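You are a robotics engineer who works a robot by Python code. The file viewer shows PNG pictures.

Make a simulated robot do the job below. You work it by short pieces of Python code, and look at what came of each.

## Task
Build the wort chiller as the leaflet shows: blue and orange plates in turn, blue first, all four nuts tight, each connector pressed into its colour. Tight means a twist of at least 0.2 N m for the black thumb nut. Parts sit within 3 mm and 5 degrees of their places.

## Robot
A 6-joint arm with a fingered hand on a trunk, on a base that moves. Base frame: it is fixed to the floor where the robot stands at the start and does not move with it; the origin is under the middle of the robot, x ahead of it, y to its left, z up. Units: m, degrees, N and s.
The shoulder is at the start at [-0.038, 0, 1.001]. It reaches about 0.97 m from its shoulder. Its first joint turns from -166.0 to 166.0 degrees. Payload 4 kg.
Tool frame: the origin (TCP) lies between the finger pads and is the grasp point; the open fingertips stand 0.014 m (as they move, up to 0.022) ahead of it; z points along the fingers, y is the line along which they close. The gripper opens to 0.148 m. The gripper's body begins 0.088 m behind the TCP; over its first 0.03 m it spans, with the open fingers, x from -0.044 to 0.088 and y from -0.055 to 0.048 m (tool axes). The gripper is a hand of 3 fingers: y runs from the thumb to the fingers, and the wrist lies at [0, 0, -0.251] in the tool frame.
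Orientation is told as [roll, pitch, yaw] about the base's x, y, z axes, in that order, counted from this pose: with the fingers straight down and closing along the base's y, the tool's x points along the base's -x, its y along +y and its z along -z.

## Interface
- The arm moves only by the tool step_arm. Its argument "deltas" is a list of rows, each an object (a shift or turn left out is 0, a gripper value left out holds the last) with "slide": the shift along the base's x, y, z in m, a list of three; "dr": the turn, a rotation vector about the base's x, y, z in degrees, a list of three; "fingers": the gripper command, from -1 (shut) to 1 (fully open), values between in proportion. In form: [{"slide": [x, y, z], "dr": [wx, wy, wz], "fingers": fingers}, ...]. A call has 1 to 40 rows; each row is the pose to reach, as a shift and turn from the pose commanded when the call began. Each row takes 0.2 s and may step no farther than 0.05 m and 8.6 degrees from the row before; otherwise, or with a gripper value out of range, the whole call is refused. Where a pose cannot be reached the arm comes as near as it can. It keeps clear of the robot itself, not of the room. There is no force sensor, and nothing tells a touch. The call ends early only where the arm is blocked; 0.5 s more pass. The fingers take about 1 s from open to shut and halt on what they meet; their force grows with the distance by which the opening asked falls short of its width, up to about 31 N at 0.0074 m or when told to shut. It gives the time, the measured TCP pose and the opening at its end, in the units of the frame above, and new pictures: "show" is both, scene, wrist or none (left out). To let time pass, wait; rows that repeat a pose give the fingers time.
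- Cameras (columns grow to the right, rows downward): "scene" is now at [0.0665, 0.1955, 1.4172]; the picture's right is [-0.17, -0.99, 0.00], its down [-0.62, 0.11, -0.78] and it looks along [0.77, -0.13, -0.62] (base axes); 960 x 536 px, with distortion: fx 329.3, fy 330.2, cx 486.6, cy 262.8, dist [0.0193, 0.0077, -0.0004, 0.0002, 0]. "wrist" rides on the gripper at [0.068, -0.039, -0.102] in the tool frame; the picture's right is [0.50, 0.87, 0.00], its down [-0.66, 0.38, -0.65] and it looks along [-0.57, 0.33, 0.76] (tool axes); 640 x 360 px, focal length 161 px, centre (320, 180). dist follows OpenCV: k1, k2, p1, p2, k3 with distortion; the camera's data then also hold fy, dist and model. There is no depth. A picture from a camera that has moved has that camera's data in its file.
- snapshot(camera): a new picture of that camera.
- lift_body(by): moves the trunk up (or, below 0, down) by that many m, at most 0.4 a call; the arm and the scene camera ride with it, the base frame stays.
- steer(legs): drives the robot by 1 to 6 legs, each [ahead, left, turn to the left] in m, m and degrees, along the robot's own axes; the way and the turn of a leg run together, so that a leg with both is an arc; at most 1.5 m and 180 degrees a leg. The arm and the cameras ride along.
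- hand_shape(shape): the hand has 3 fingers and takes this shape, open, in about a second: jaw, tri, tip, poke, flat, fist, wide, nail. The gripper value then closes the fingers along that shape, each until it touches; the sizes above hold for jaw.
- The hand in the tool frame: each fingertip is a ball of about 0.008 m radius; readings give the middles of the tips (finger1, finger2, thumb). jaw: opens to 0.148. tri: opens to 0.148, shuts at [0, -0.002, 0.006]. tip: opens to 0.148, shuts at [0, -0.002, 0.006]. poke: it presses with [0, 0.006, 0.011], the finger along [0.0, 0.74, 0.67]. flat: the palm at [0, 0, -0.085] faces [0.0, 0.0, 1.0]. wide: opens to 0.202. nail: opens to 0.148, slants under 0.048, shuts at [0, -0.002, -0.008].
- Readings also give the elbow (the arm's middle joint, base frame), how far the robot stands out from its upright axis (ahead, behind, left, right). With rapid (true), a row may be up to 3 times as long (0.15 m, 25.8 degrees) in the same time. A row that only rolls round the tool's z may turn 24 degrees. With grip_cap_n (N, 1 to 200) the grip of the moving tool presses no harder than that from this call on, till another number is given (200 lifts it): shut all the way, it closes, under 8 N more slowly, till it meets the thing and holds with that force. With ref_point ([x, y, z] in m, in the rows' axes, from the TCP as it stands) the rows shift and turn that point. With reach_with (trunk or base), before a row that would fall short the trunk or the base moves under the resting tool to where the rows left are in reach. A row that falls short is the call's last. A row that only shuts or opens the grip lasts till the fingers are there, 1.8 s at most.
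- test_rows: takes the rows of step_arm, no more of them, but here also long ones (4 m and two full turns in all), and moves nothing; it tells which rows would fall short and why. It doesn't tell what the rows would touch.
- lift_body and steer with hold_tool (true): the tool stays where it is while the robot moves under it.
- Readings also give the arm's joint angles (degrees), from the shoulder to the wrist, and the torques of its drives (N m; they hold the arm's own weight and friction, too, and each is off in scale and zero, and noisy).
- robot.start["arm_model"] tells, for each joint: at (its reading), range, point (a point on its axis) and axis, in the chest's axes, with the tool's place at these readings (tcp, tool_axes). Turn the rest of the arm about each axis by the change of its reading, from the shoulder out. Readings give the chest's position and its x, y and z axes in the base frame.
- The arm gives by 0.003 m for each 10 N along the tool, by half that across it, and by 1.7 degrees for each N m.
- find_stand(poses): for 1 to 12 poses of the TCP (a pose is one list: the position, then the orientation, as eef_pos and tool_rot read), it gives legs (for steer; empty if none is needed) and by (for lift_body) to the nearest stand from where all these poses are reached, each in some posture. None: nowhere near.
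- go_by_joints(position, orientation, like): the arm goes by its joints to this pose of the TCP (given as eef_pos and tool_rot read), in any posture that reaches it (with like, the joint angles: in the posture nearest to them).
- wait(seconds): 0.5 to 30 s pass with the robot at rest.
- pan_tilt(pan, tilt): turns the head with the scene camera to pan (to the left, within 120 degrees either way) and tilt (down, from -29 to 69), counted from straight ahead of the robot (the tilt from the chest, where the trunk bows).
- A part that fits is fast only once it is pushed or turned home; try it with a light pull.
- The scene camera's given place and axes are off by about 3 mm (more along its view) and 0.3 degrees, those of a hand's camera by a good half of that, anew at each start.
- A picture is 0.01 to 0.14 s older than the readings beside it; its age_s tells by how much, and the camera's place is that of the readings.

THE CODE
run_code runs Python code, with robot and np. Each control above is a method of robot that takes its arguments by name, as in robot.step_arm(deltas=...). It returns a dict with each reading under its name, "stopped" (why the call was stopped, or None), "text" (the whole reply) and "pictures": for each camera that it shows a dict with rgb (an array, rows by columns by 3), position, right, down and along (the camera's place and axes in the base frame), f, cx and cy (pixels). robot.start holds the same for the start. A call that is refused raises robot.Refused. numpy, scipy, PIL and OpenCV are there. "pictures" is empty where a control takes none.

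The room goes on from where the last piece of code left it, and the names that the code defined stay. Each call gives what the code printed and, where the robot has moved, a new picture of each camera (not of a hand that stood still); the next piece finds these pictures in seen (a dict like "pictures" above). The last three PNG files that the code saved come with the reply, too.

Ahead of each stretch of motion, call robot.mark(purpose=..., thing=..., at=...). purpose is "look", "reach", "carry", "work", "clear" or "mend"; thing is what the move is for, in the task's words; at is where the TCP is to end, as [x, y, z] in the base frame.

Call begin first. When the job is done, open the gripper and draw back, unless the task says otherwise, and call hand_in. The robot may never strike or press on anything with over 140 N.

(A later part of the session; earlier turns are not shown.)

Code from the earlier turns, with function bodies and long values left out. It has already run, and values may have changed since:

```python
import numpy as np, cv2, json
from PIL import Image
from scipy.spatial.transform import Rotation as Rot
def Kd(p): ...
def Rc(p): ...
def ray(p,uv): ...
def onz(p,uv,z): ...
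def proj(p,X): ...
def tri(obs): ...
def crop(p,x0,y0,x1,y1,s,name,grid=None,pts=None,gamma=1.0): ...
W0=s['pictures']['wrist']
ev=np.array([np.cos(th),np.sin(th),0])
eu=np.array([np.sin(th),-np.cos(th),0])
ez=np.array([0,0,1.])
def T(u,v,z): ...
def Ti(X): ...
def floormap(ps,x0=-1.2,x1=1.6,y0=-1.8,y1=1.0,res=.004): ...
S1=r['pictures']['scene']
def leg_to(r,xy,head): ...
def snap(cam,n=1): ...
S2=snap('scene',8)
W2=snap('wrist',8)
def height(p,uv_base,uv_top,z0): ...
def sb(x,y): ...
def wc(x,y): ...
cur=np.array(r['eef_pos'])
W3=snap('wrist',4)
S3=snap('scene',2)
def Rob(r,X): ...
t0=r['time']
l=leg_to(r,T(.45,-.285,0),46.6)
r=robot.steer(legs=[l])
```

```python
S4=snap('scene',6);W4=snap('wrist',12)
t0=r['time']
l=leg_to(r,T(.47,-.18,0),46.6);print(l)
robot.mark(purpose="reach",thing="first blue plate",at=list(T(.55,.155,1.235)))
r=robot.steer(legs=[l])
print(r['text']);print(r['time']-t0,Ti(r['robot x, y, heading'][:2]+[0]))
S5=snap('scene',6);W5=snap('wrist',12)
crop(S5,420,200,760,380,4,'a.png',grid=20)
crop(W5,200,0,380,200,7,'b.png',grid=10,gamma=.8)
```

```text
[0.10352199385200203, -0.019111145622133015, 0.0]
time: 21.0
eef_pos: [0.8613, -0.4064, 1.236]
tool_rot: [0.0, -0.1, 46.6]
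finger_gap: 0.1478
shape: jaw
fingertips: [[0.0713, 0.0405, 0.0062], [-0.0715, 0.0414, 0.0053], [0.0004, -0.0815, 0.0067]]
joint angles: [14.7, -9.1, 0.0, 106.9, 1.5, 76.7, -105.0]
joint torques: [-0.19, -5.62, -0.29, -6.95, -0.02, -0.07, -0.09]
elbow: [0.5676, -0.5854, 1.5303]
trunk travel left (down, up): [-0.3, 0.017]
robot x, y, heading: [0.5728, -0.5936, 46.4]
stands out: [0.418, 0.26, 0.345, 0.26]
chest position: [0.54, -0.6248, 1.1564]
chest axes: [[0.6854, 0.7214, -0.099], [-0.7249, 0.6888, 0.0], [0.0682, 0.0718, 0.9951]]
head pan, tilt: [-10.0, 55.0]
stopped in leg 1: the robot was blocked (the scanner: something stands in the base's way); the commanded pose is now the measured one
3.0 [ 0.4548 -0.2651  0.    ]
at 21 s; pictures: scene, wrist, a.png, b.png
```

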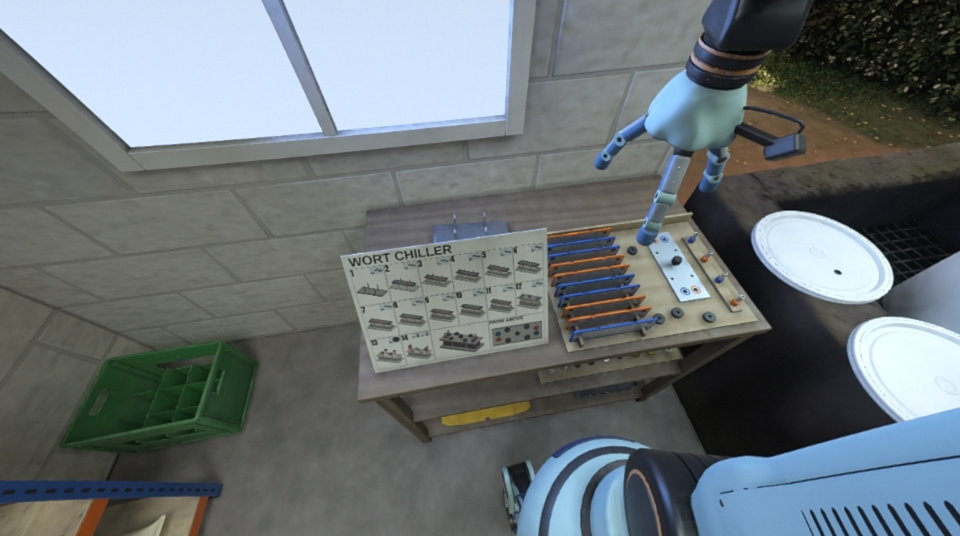

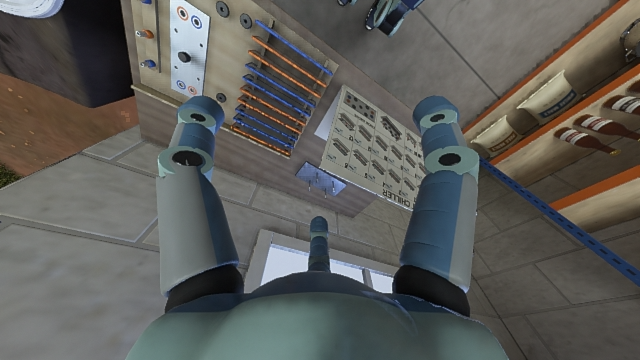

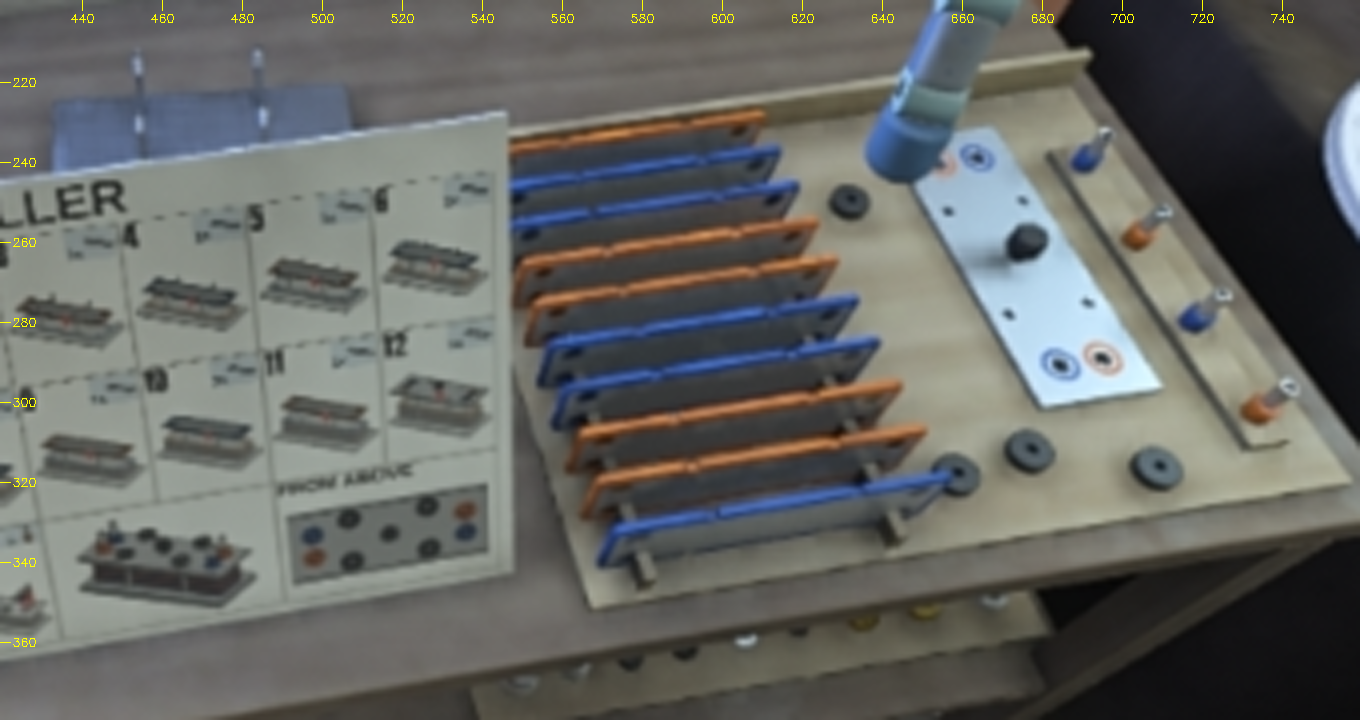

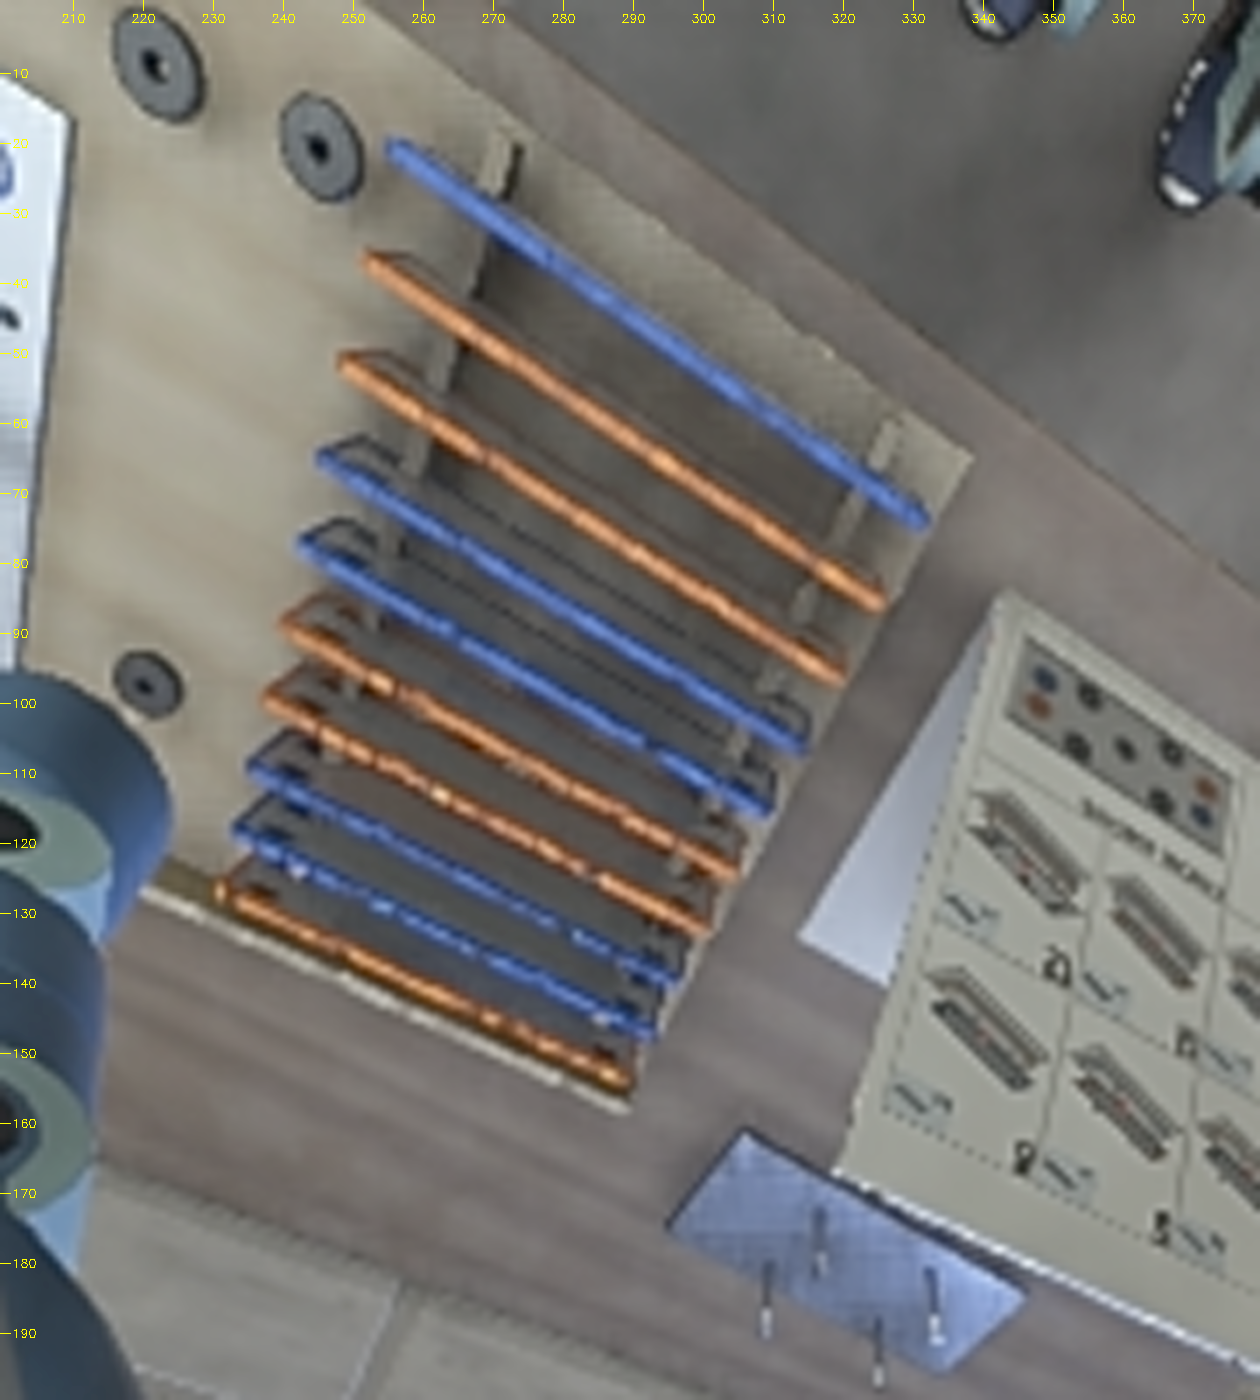

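```python
from scipy.spatial.transform import Slerp
from scipy.optimize import least_squares
R0=np.diag([-1.,1,-1])
def Rof(rot): return Rot.from_euler('xyz',rot,degrees=True).as_matrix()@R0
def eul(R): return Rot.from_matrix(R@R0).as_euler('xyz',degrees=True)
def rv(ax,deg): return Rot.from_rotvec(np.array(ax,float)/np.linalg.norm(ax)*np.radians(deg)).as_matrix()
def Rdown(yawrel): return Rof([0,0,46.6+yawrel])
C={'p':np.array(r['eef_pos']),'R':Rof(r['tool_rot']),'g':1.0}
def gcmd(gap): return float(np.clip(2*gap/.1478-1,-1,1))
def path(wps,vmax=.04,wmax=7.5,ease=True,start=None):
    """wps: list of (p,R,g); one flowing path through them, eased at both ends"""
    P=[start or (C['p'],C['R'],C['g'])]
    for w in wps:
        P.append((np.array(w[0],float),P[-1][1] if len(w)<2 or w[1] is None else w[1],P[-1][2] if len(w)<3 or w[2] is None else w[2],)+tuple(w[3:]))
    L=[max(np.linalg.norm(b[0]-a[0])/(b[3] if len(b)>3 else vmax),np.degrees(Rot.from_matrix(b[1]@a[1].T).magnitude())/wmax,1e-6) for a,b in zip(P,P[1:])]
    rows=[]
    for i,(a,b,l) in enumerate(zip(P,P[1:],L)):
        e0=ease and i==0 and l>1.5;e1=ease and i==len(L)-1 and l>1.5
        n=max(1,int(np.ceil(l+.5*e0+.6*e1-1e-6)));w=np.ones(n)
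        if e0: w[0]=.5
        if e1: w[-1]=.4
        ts=np.cumsum(w)/w.sum();d=Rot.from_matrix(b[1]@a[1].T).as_rotvec()
        for t in ts: rows.append((a[0]+(b[0]-a[0])*t,Rot.from_rotvec(d*t).as_matrix()@a[1],a[2]+(b[2]-a[2])*t))
    return rows
def torows(rows):
    return [{'slide':(p-C['p']).tolist(),'dr':Rot.from_matrix(R@C['R'].T).as_rotvec(degrees=True).tolist(),'fingers':float(g)} for p,R,g in rows]
def run(rows,quiet=False,**kw):
    global r
    for i in range(0,len(rows),40):
        ch=rows[i:i+40]
        r=robot.step_arm(deltas=torows(ch),**kw)
        C['g']=ch[-1][2]
        if r['stopped'] or 'short' in r['text']:
            print('!!',r['text']);C['p']=np.array(r['eef_pos']);C['R']=Rof(r['tool_rot']);raise RuntimeError('stopped')
        C['p'],C['R']=ch[-1][0],ch[-1][1]
    if not quiet: st()
    return r
def st():
    e=np.array(r['eef_pos'])-C['p'];er=Rot.from_matrix(Rof(r['tool_rot'])@C['R'].T).as_rotvec(degrees=True)
    print('t',r['time'],'uvz',Ti(r['eef_pos']),'err mm',np.round(1e3*np.array([e@eu,e@ev,e[2]]),1),'deg',np.round([er@eu,er@ev,er[2]],1),'gap',r['finger_gap'],'\n  J',r['joint angles'],'tq',r['joint torques'],'\n  tips',r['fingertips'])
def test(rows):
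    out=[]
    step=max(1,int(np.ceil(len(rows)/40)))
    rr=rows[::-1][::step][::-1]
    return robot.test_rows(deltas=torows(rr))['text'].split('fingertips')[0]
AM=robot.start['arm_model']
def fk(q,rr=None):
    rr=rr or r;Rch=np.array(rr['chest axes']).T;pch=np.array(rr['chest position'])
    Rm=np.eye(3);t=np.zeros(3);pts=[]
    for i in range(7):
        pt=np.array(AM['point'][i]);pts.append(pch+Rch@(Rm@pt+t))
        if i==2: continue
        Ri=rv(AM['axis'][i],q[i]-AM['at'][i]);t=Rm@(pt-Ri@pt)+t;Rm=Rm@Ri
    return pch+Rch@(Rm@np.array(AM['tcp'])+t),Rch@Rm@np.array(AM['tool_axes']).T,np.array(pts)
def ik(p,R,q0=None,rr=None):
    q0=np.array(q0 if q0 is not None else r['joint angles'],float)
    def f(x):
        pp,RR,_=fk(np.insert(x,2,0),rr);return np.r_[(pp-p)*1000,Rot.from_matrix(RR@R.T).as_rotvec()*250]
    s_=least_squares(f,np.delete(q0,2));return np.insert(s_.x,2,0),np.linalg.norm(s_.fun)
LEAF=np.array([T(u,.205,1.024) for u in np.linspace(.035,.46,44)]+[T(.46,.057+.148*t,.756+.268*t) for t in np.linspace(0,1,30)])
def segd(a,b,Q):
    t=np.clip((Q-a)@(b-a)/((b-a)@(b-a)),0,1);return np.linalg.norm(a+t[:,None]*(b-a)-Q,axis=1).min()
def clear(q,rr=None):
    p,R,pts=fk(q,rr);return np.round([segd(pts[1],pts[3],LEAF),segd(pts[4],pts[5],LEAF),segd(pts[5],p,LEAF)],3)
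print(fk(r['joint angles'])[0],r['eef_pos'])
for tilt in (15,20,25,30,35):
  for v,z in ((.425,.815),(.39,.785)):
    R=rv(eu,tilt)@Rdown(-90);R=rv(ez,-5.7)@R
    q,e=ik(T(.329,v,z),R,[-10,40,0,50,0,50,10]);print(tilt,v,z,q.round(0),round(e,1),clear(q))
def s5(x,y): return (420+x/4-.5,200+y/4-.5)
def w5(x,y): return (200+x/7-.5,y/7-.5)
for k,(a,b) in {'p1L':((608,530),(928,524)),'p1R':((953,477),(387,146)),'p2L':((595,481),(885,604)),'p2R':((926,431),(364,257)),'p3R':((902,386),(338,359)),'p4R':((879,343),(317,457)),'p5R':((858,300),(297,544)),'p6R':((838,261),(279,624)),'p7R':((818,223),(262,699)),'p8R':((799,186),(246,767)),'p9R':((781,150),(232,830)),'p10R':((765,116),(217,890)),'nutB':((1031,449),(155,65)),'nutC':((958,472),(319,149)),'nutD':((850,200),(144,684)),'rodFL':((138,50),(879,1386)),'rodFR':((257,48),(767,1336)),'bFR':((349,85),(667,1226)),'bFL':((55,101),(945,1373))}.items():
    X,e=tri([(S5,s5(*a)),(W5,w5(*b))]);print(k,Ti(X),e)
```

```text
[ 0.8616 -0.4063  1.2363] [0.8613, -0.4064, 1.236]
15 0.425 0.815 [-11.  64.   0.  60.  -9.  36.  24.] 0.0 [0.259 0.126 0.159]
15 0.39 0.785 [-12.  62.   0.  70. -12.  28.  27.] 0.0 [0.27  0.093 0.121]
20 0.425 0.815 [-12.  62.   0.  67. -15.  27.  30.] 0.0 [0.274 0.114 0.137]
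20 0.39 0.785 [-13.  61.   0.  76. -22.  20.  37.] 0.0 [0.281 0.078 0.1  ]
25 0.425 0.815 [-13.  60.   0.  73. -27.  20.  41.] 0.0 [0.286 0.099 0.116]
25 0.39 0.785 [-13.  60.   0.  81. -42.  14.  58.] 0.0 [0.288 0.06  0.081]
30 0.425 0.815 [-13.  59.   0.  78. -49.  14.  64.] 0.0 [0.293 0.081 0.096]
30 0.39 0.785 [-14.  59.   0.  85. -81.  11.  97.] 0.0 [0.292 0.042 0.064]
35 0.425 0.815 [-14.  58.   0.  82.  93. -12. -78.] 0.0 [0.296 0.062 0.077]
35 0.39 0.785 [ -14.   59.    0.   89. -117.   14.  134.] 0.0 [0.293 0.023 0.054]
p1L [0.5084 0.0491 0.8122] [array([0.2, 0.2]), array([-0. ,  0.3])]
p1R [0.7222 0.0473 0.8128] [array([-0.7, -0.4]), array([-0.3, -1. ])]
p2L [0.5095 0.0801 0.8152] [array([-0., -0.]), array([ 0., -0.])]
p2R [0.7218 0.0792 0.8114] [array([-0.4, -0.3]), array([-0.2, -0.6])]
p3R [0.7235 0.1125 0.8087] [array([-0.3, -0.2]), array([-0.1, -0.5])]
p4R [0.724  0.1462 0.8071] [array([-0.5, -0.4]), array([-0.2, -0.7])]
p5R [0.7234 0.1783 0.8096] [array([-0.4, -0.4]), array([-0.1, -0.6])]
p6R [0.7237 0.2107 0.8095] [array([-0.5, -0.5]), array([-0.1, -0.7])]
p7R [0.7241 0.2439 0.8088] [array([-0.5, -0.6]), array([-0.1, -0.7])]
p8R [0.7243 0.2765 0.809 ] [array([-0.4, -0.6]), array([-0.1, -0.7])]
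p9R [0.7236 0.3079 0.8111] [array([-0.3, -0.5]), array([-0. , -0.5])]
p10R [0.7239 0.3397 0.8128] [array([-0.3, -0.6]), array([ 0. , -0.6])]
nutB [0.8084 0.0719 0.7704] [array([-0.2, -0.1]), array([-0.2, -0.3])]
nutC [0.7541 0.0645 0.7714] [array([-0.3, -0.1]), array([-0.1, -0.4])]
nutD [0.7854 0.287  0.7631] [array([-0.1, -0.1]), array([-0. , -0.2])]
rodFL [0.2803 0.4664 0.8304] [array([0. , 0.2]), array([-0. ,  0.1])]
rodFR [0.3674 0.4553 0.8327] [array([-0.2, -1. ]), array([ 0.2, -0.6])]
bFR [0.4423 0.4606 0.768 ] [array([-0. , -0.1]), array([ 0., -0.])]
bFL [0.2119 0.4834 0.7706] [array([-0.1, -0.3]), array([ 0.1, -0.2])]
at 21 s; pictures: none, as the robot has not moved
```

```python
RP=Rdown(-90)
rows=path([(T(.616,.035,.95),RP,gcmd(.04)),(T(.616,.052,.845),RP,gcmd(.026))])
print(len(rows),test(rows))
robot.mark(purpose="reach",thing="first blue plate",at=list(T(.616,.052,.845)))
run(rows)
W6=snap('wrist',12);S6=snap('scene',4)
crop(W6,0,0,640,360,2.5,'a.png',grid=20,gamma=.8)
crop(S6,540,220,760,380,6,'b.png',grid=20)
```

```text
17 every row is in reach

t 24.9 uvz [0.6153 0.0533 0.8473] err mm [-0.7  1.3  2.3] deg [-0.2  0.1 -0.1] gap 0.0259 
  J [25.8, 32.5, 0.0, 129.5, 10.7, 13.3, -36.2] tq [0.2, -11.73, -0.35, -2.5, 0.03, -0.11, -0.13] 
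  tips [[0.0152, 0.0103, 0.0048], [-0.0167, 0.0102, 0.0051], [-0.0005, -0.0211, 0.0061]]
at 25 s; pictures: scene, wrist, a.png, b.png
```

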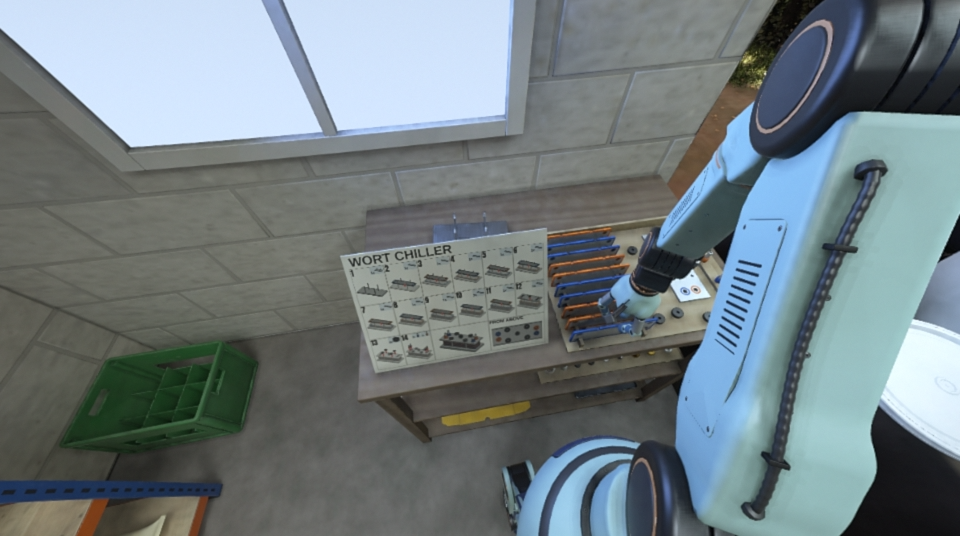

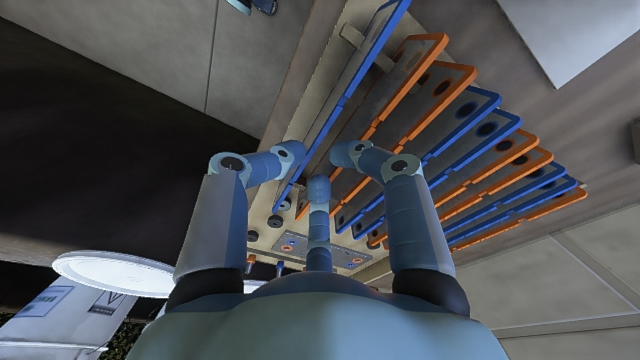

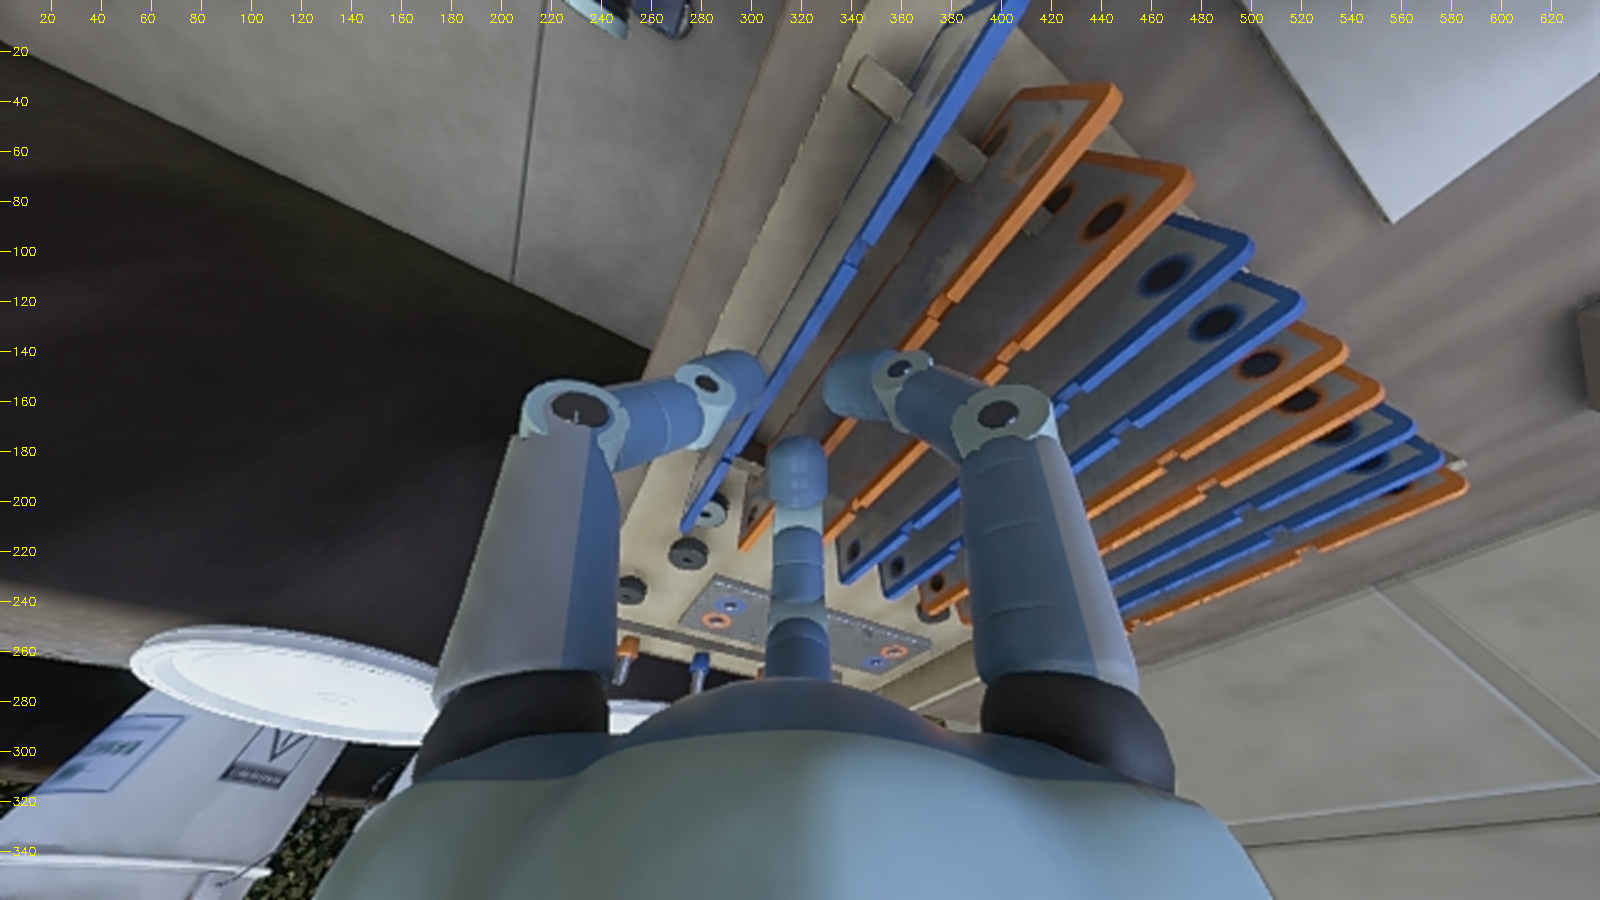

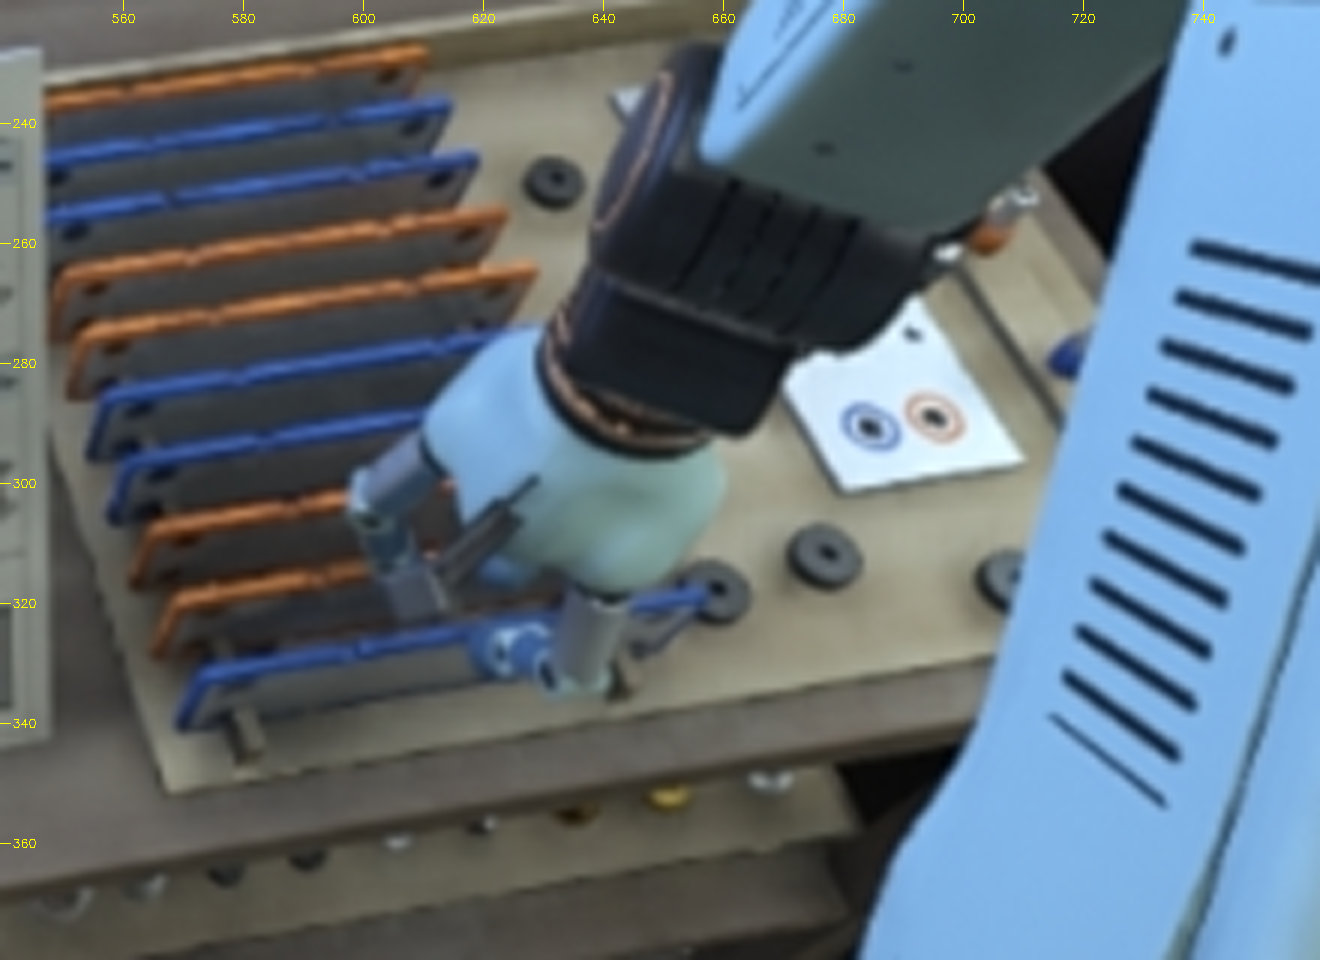

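```python
crop(W6,325,80,425,170,14,'a.png',grid=10,gamma=.8)
crop(W6,330,0,510,110,9,'b.png',grid=10,gamma=.8)
crop(W6,260,135,380,245,12,'c.png',grid=10,gamma=.8)
Rt=Rof(r['tool_rot']);pt=np.array(r['eef_pos'])
print(Rt.T@(W6['position']-pt),Rt.T@Rc(W6))
print(proj(W6,pt+np.array(r['fingertips'])@Rt.T))
```

```text
[ 0.0675 -0.0403 -0.1003] [[ 0.5003 -0.6544 -0.567 ]
 [ 0.8658  0.3794  0.3262]
 [ 0.0016 -0.6541  0.7564]]
[[342.8258 160.2521]
 [321.9347 185.9015]
 [297.76   156.9889]]
at 25 s; pictures: a.png, b.png, c.png
```

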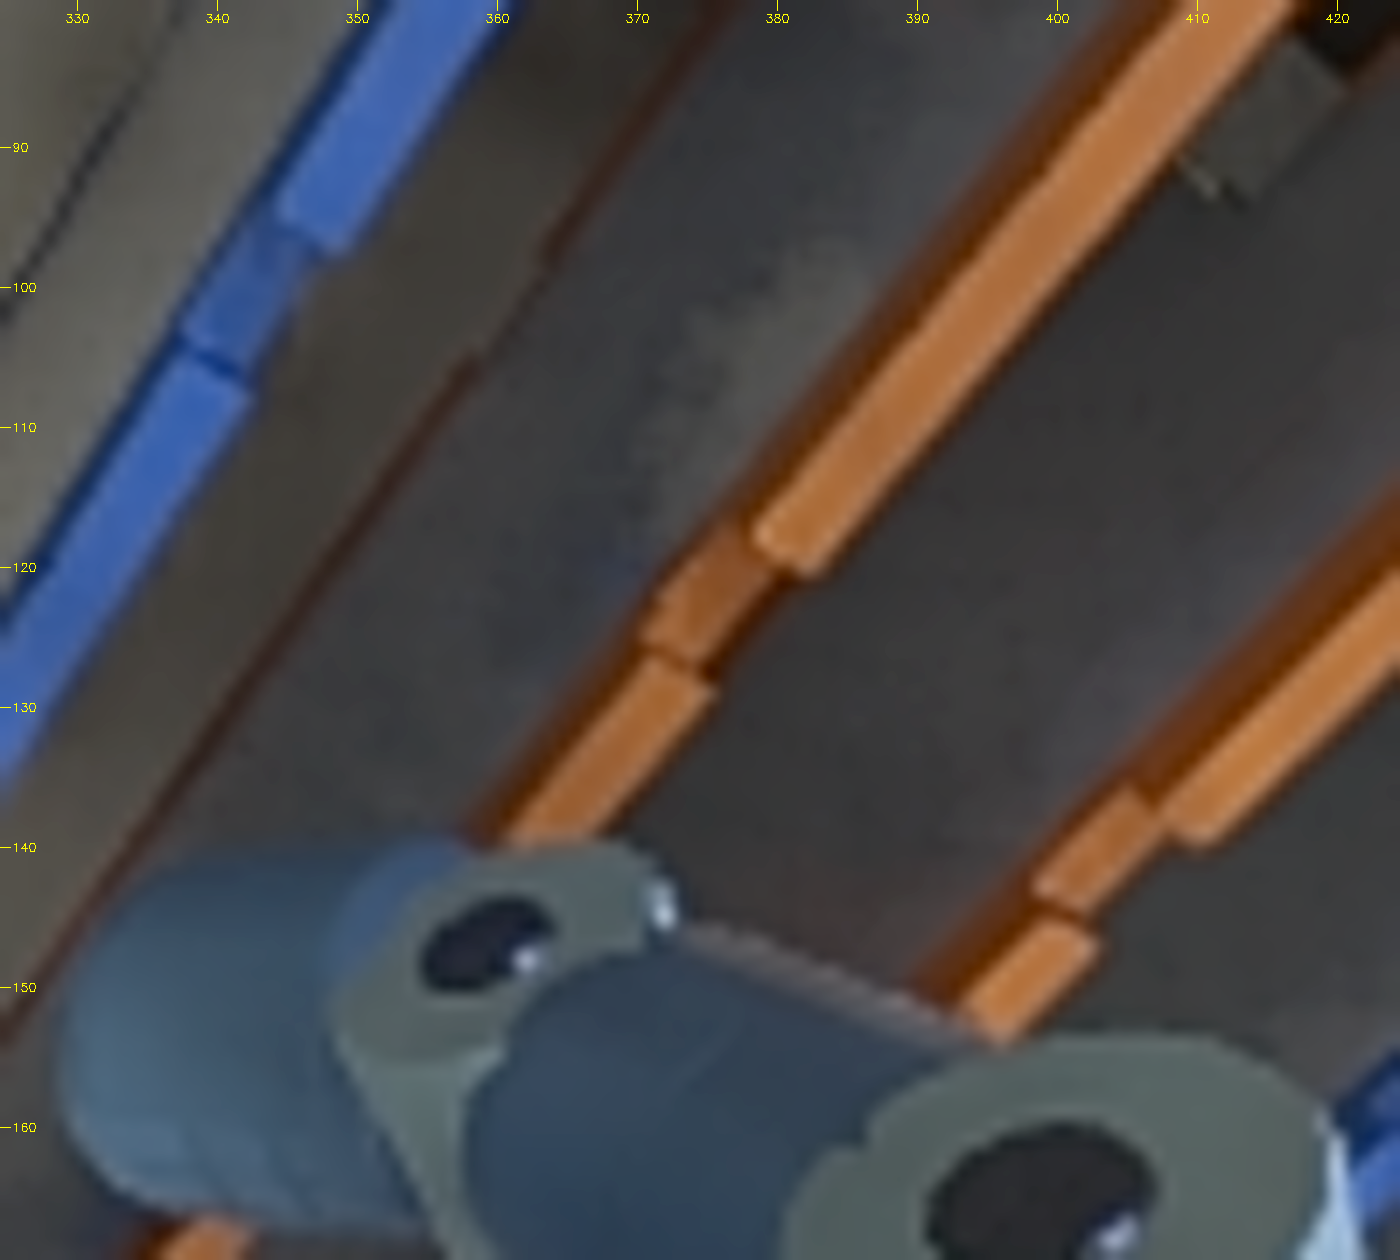

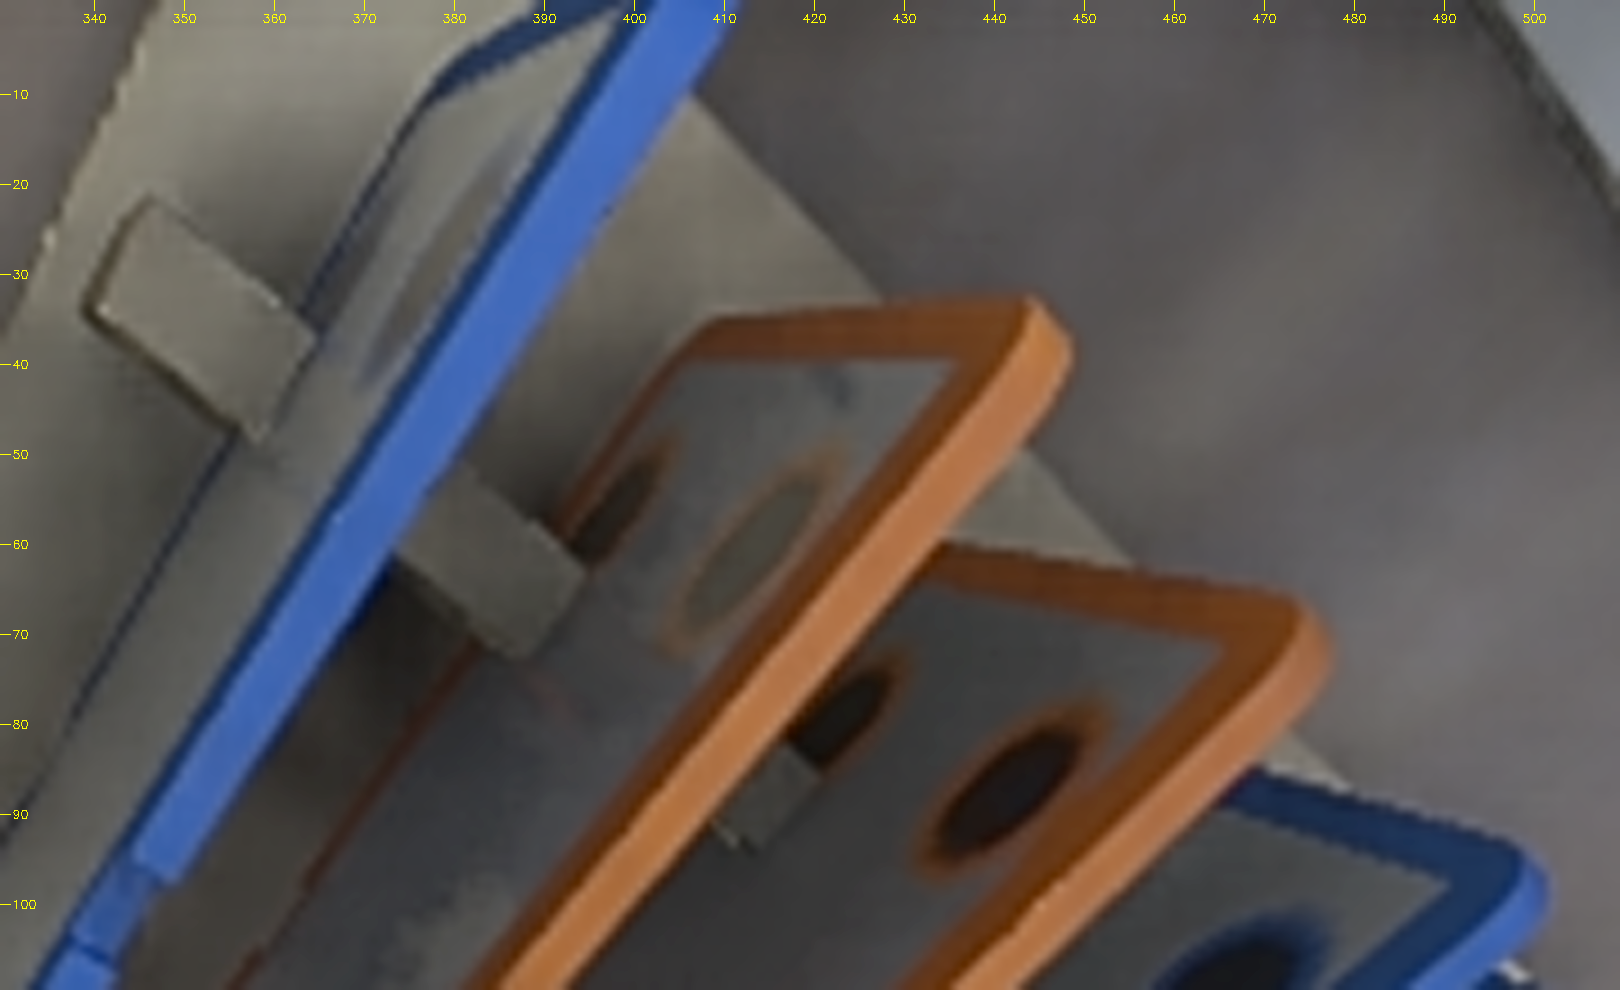

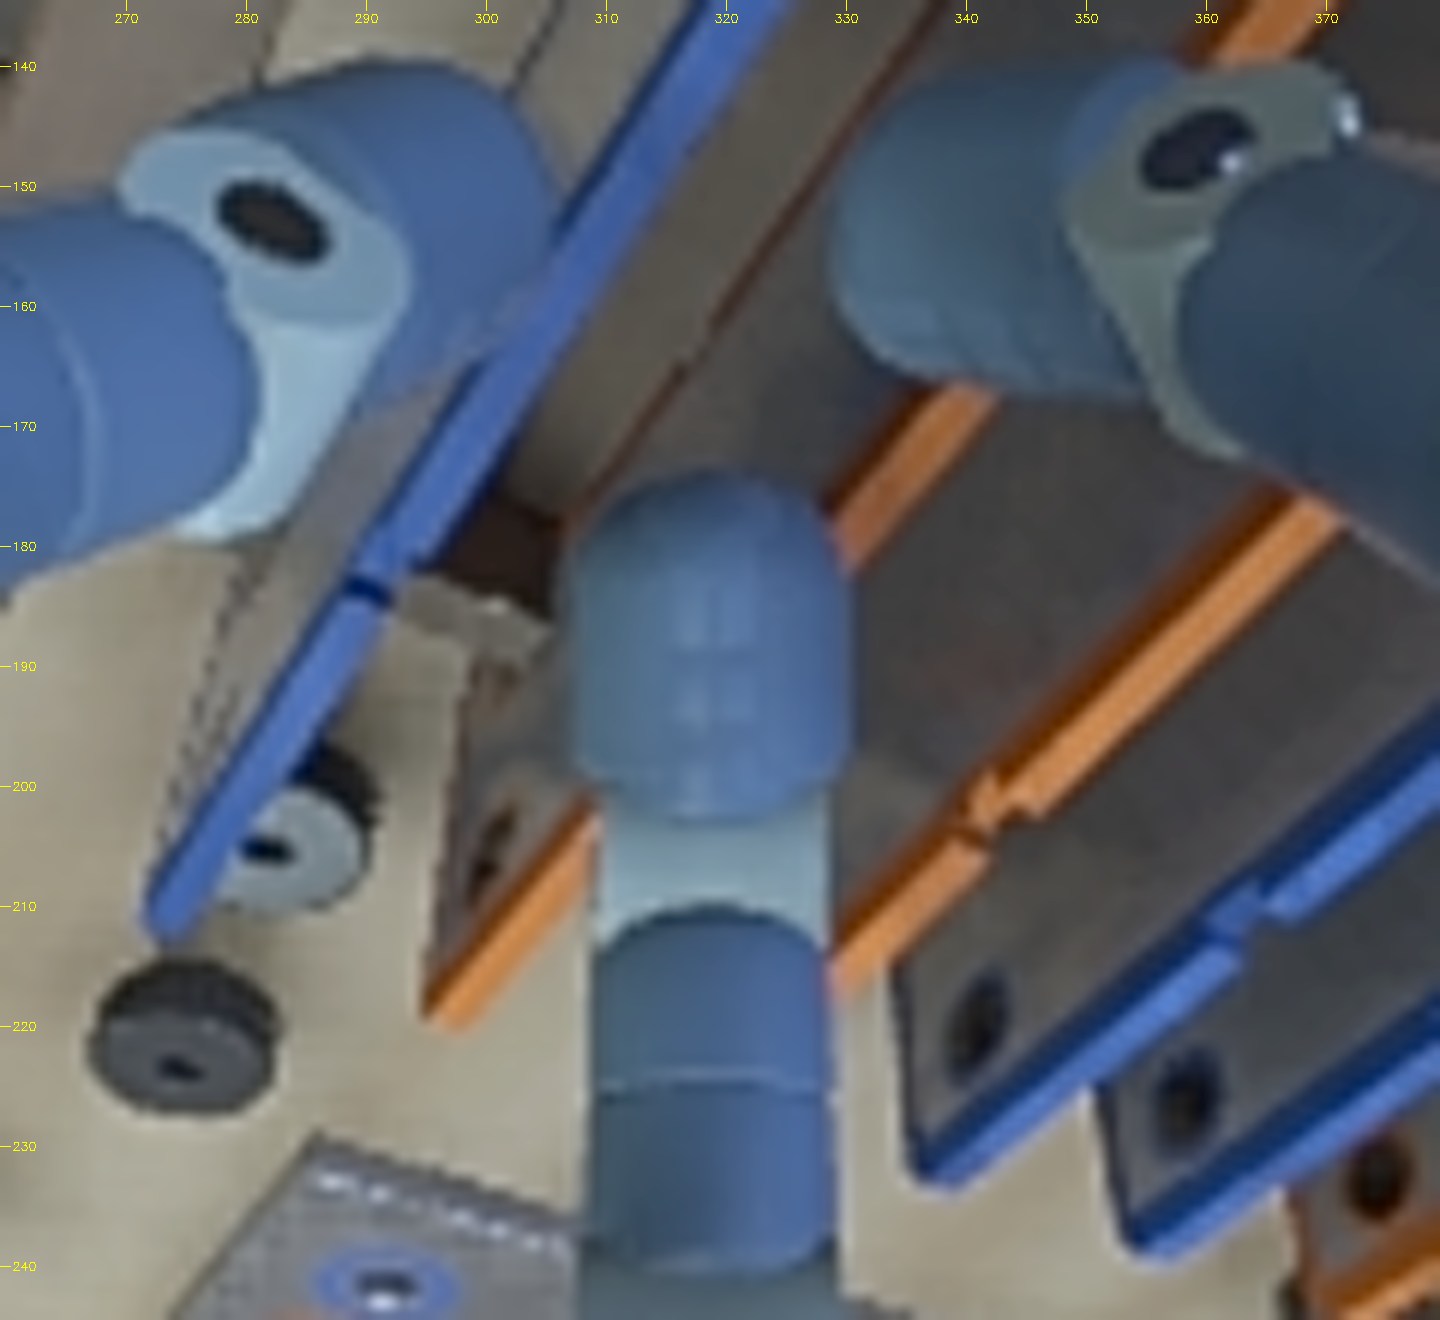

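```python
def onplane(p,uv,P0,n):
    d=ray(p,uv);o=np.array(p['position']);return o+d*((P0-o)@n)/(d@n)
def ca(x,y): return (325+x/14-.5,80+y/14-.5)
def cb(x,y): return (330+x/9-.5,y/9-.5)
def cc(x,y): return (260+x/12-.5,135+y/12-.5)
for zt in (.812,.815):
  print('zt',zt)
  for n,uv in [('p1 n1 a',ca(274,218)),('p1 n1 b',ca(343,262)),('p1 n2 a',ca(184,356)),('p1 n2 b',ca(254,398)),('p2 n1 a',ca(750,540)),('p2 n1 b',ca(815,580)),('p2 n2 a',ca(652,655)),('p2 n2 b',ca(717,692)),('p3 n1a',ca(1156,818)),('p3 n1b',ca(1212,850)),('p3 n2a',ca(1046,912)),('p3 n2b',ca(1102,943)),('p1 R n',cc(366,605)),('p1 R n',cc(395,555)),('p1 Rend',cc(163,940)),('p3 Rn',cc(978,850)),('p3 Rn',cc(1030,808)),('p2 Rend',cc(447,1025)),('p2 Lend',cb(1050,322)),('p3 Lend',cb(1318,620))]:
    print(n,Ti(onz(W6,uv,zt)))
vf=Ti(onz(W6,ca(1156,818),.812))[1]
for n,uv in [('p3 notch floor',ca(1128,785)),('p3 notch floor',ca(1032,884))]: print(n,Ti(onplane(W6,uv,T(0,vf,0),ev)))
vf=Ti(onz(W6,ca(750,540),.812))[1]
for n,uv in [('p2 bottom notch',ca(545,265)),('p2 bottom notch',ca(470,360)),('p2 bottom',ca(715,15)),('p2 bottomL',cb(700,320)),('p2 end',cb(870,300)),('tooth',cb(585,575)),('hole',cb(750,553)),('hole',cb(620,510))]: print(n,Ti(onplane(W6,uv,T(0,vf,0),ev)))
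for n,a,b in [('p2R',cc(447,1025),w5(364,257)),('p1R',cc(163,940),w5(387,146)),('p2L',cb(1050,322),w5(885,604)),('p3L',cb(1318,620),w5(845,678)),('nutB',cc(178,1068),w5(155,65)),('nutC',cc(266,850),w5(319,149))]:
    X,e=tri([(W6,a),(W5,b)]);print(n,Ti(X),e)
```

```text
zt 0.812
p1 n1 a [0.566  0.0446 0.812 ]
p1 n1 b [0.5659 0.0492 0.812 ]
p1 n2 a [0.5743 0.0443 0.812 ]
p1 n2 b [0.5742 0.0491 0.812 ]
p2 n1 a [0.5661 0.0793 0.812 ]
p2 n1 b [0.5659 0.0843 0.812 ]
p2 n2 a [0.5743 0.079  0.812 ]
p2 n2 b [0.5741 0.0841 0.812 ]
p3 n1a [0.5663 0.1145 0.812 ]
p3 n1b [0.566  0.1194 0.812 ]
p3 n2a [0.5746 0.1136 0.812 ]
p3 n2b [0.5744 0.1186 0.812 ]
p1 R n [0.6729 0.0454 0.812 ]
p1 R n [0.6657 0.0453 0.812 ]
p1 Rend [0.7316 0.0458 0.812 ]
p3 Rn [0.6729 0.116  0.812 ]
p3 Rn [0.6647 0.1169 0.812 ]
p2 Rend [0.7301 0.08   0.812 ]
p2 Lend [0.5063 0.0801 0.812 ]
p3 Lend [0.5065 0.1141 0.812 ]
zt 0.815
p1 n1 a [0.5656 0.0439 0.815 ]
p1 n1 b [0.5655 0.0484 0.815 ]
p1 n2 a [0.5737 0.0436 0.815 ]
p1 n2 b [0.5736 0.0483 0.815 ]
p2 n1 a [0.5657 0.0778 0.815 ]
p2 n1 b [0.5655 0.0828 0.815 ]
p2 n2 a [0.5737 0.0775 0.815 ]
p2 n2 b [0.5735 0.0825 0.815 ]
p3 n1a [0.5659 0.1123 0.815 ]
p3 n1b [0.5656 0.1171 0.815 ]
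p3 n2a [0.574  0.1114 0.815 ]
p3 n2b [0.5738 0.1163 0.815 ]
p1 R n [0.6702 0.0447 0.815 ]
p1 R n [0.6631 0.0446 0.815 ]
p1 Rend [0.7276 0.045  0.815 ]
p3 Rn [0.6702 0.1137 0.815 ]
p3 Rn [0.6621 0.1146 0.815 ]
p2 Rend [0.7261 0.0785 0.815 ]
p2 Lend [0.5072 0.0786 0.815 ]
p3 Lend [0.5074 0.1118 0.815 ]
p3 notch floor [0.5662 0.1145 0.8073]
p3 notch floor [0.5745 0.1145 0.8074]
p2 bottom notch [0.566  0.0793 0.751 ]
p2 bottom notch [0.575  0.0793 0.749 ]
p2 bottom [0.5462 0.0793 0.7505]
p2 bottomL [0.5051 0.0793 0.7511]
p2 end [0.5045 0.0793 0.7847]
tooth [0.5276 0.0793 0.7672]
hole [0.523  0.0793 0.7969]
hole [0.5218 0.0793 0.7645]
p2R [0.7191 0.0775 0.82  ] [array([1.1, 0.2]), array([-0. , -0.8])]
p1R [0.7191 0.0457 0.8211] [array([1.7, 0.5]), array([ 0.1, -1.2])]
p2L [0.5082 0.0796 0.8143] [array([-1.2,  2.9]), array([0.5, 0. ])]
p3L [0.5089 0.1114 0.816 ] [array([-1.5,  2.1]), array([0.4, 0.1])]
nutB [0.805  0.0686 0.7786] [array([1.5, 0.4]), array([-0. , -1.5])]
nutC [0.752  0.0619 0.7779] [array([1.5, 0.4]), array([ 0.1, -1.3])]
at 25 s; pictures: none, as the robot has not moved
```

```python
views={'S2':S2,'S3':S3,'S4':S4,'S5':S5,'W2':W2,'W3':W3,'W4':W4,'W5':W5,'W6':W6}
g={'nA':Ti(onz(S5,s5(1158,465),.772)),'nB':[.8084,.0719,.772],'nC':[.7541,.0645,.772],'nD':Ti(onz(S5,s5(850,200),.772))}
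for n,a in {'pNL':(1060,364),'pNR':(1103,358),'pFR':(977,157),'pFL':(940,163),'hNL':(1008,314),'hNR':(1088,302),'hFL':(948,211),'hFR':(1023,201)}.items(): g[n]=Ti(onz(S5,s5(*a),.763))
def blob(p,uv,rad=2.5,sign=1,it=4):
    im=p['f32'].sum(2) if 'f32' in p else p['rgb'].astype(np.float32).sum(2)
    im=im*sign;uv=np.array(uv,float)
    b=cv2.GaussianBlur(im,(0,0),max(.6,rad/3));k=int(round(rad+1))
    x,y=int(round(uv[0])),int(round(uv[1]));w=b[y-k:y+k+1,x-k:x+k+1]
    if w.shape!=(2*k+1,2*k+1): return None
    j=np.unravel_index(w.argmin(),w.shape);uv=np.array([x-k+j[1],y-k+j[0]],float)
    for _ in range(it):
        o=np.arange(-rad,rad+.01,.25);X,Y=np.meshgrid(uv[0]+o,uv[1]+o)
        v=cv2.remap(im,X.astype(np.float32),Y.astype(np.float32),cv2.INTER_CUBIC);m=(X-uv[0])**2+(Y-uv[1])**2<=rad**2
        thr=v[m].min()+.55*(np.percentile(v[m],85)-v[m].min());w=np.clip(thr-v,0,None)*m
        uv=np.array([(w*X).sum(),(w*Y).sum()])/w.sum()
    return uv
tiles=[];cand={}
for vn,p in views.items():
    row=[]
    for n,X in g.items():
        uv=proj(p,T(*X));h,w=p['rgb'].shape[:2]
        t=np.zeros((120,120,3),np.uint8)
        if 10<uv[0]<w-11 and 10<uv[1]<h-11:
            b=blob(p,uv,2.2);cand[vn,n]=b;x,y=int(round(uv[0])),int(round(uv[1]))
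            t=crop(p,x-10,y-10,x+10,y+10,6,None,pts=b,gamma=.7)
        cv2.putText(t,vn+n,(2,12),0,.4,(255,255,0),1);row.append(t)
    tiles.append(np.hstack(row))
Image.fromarray(np.vstack(tiles)).save('a.png')
```

```text
at 25 s; pictures: a.png
```

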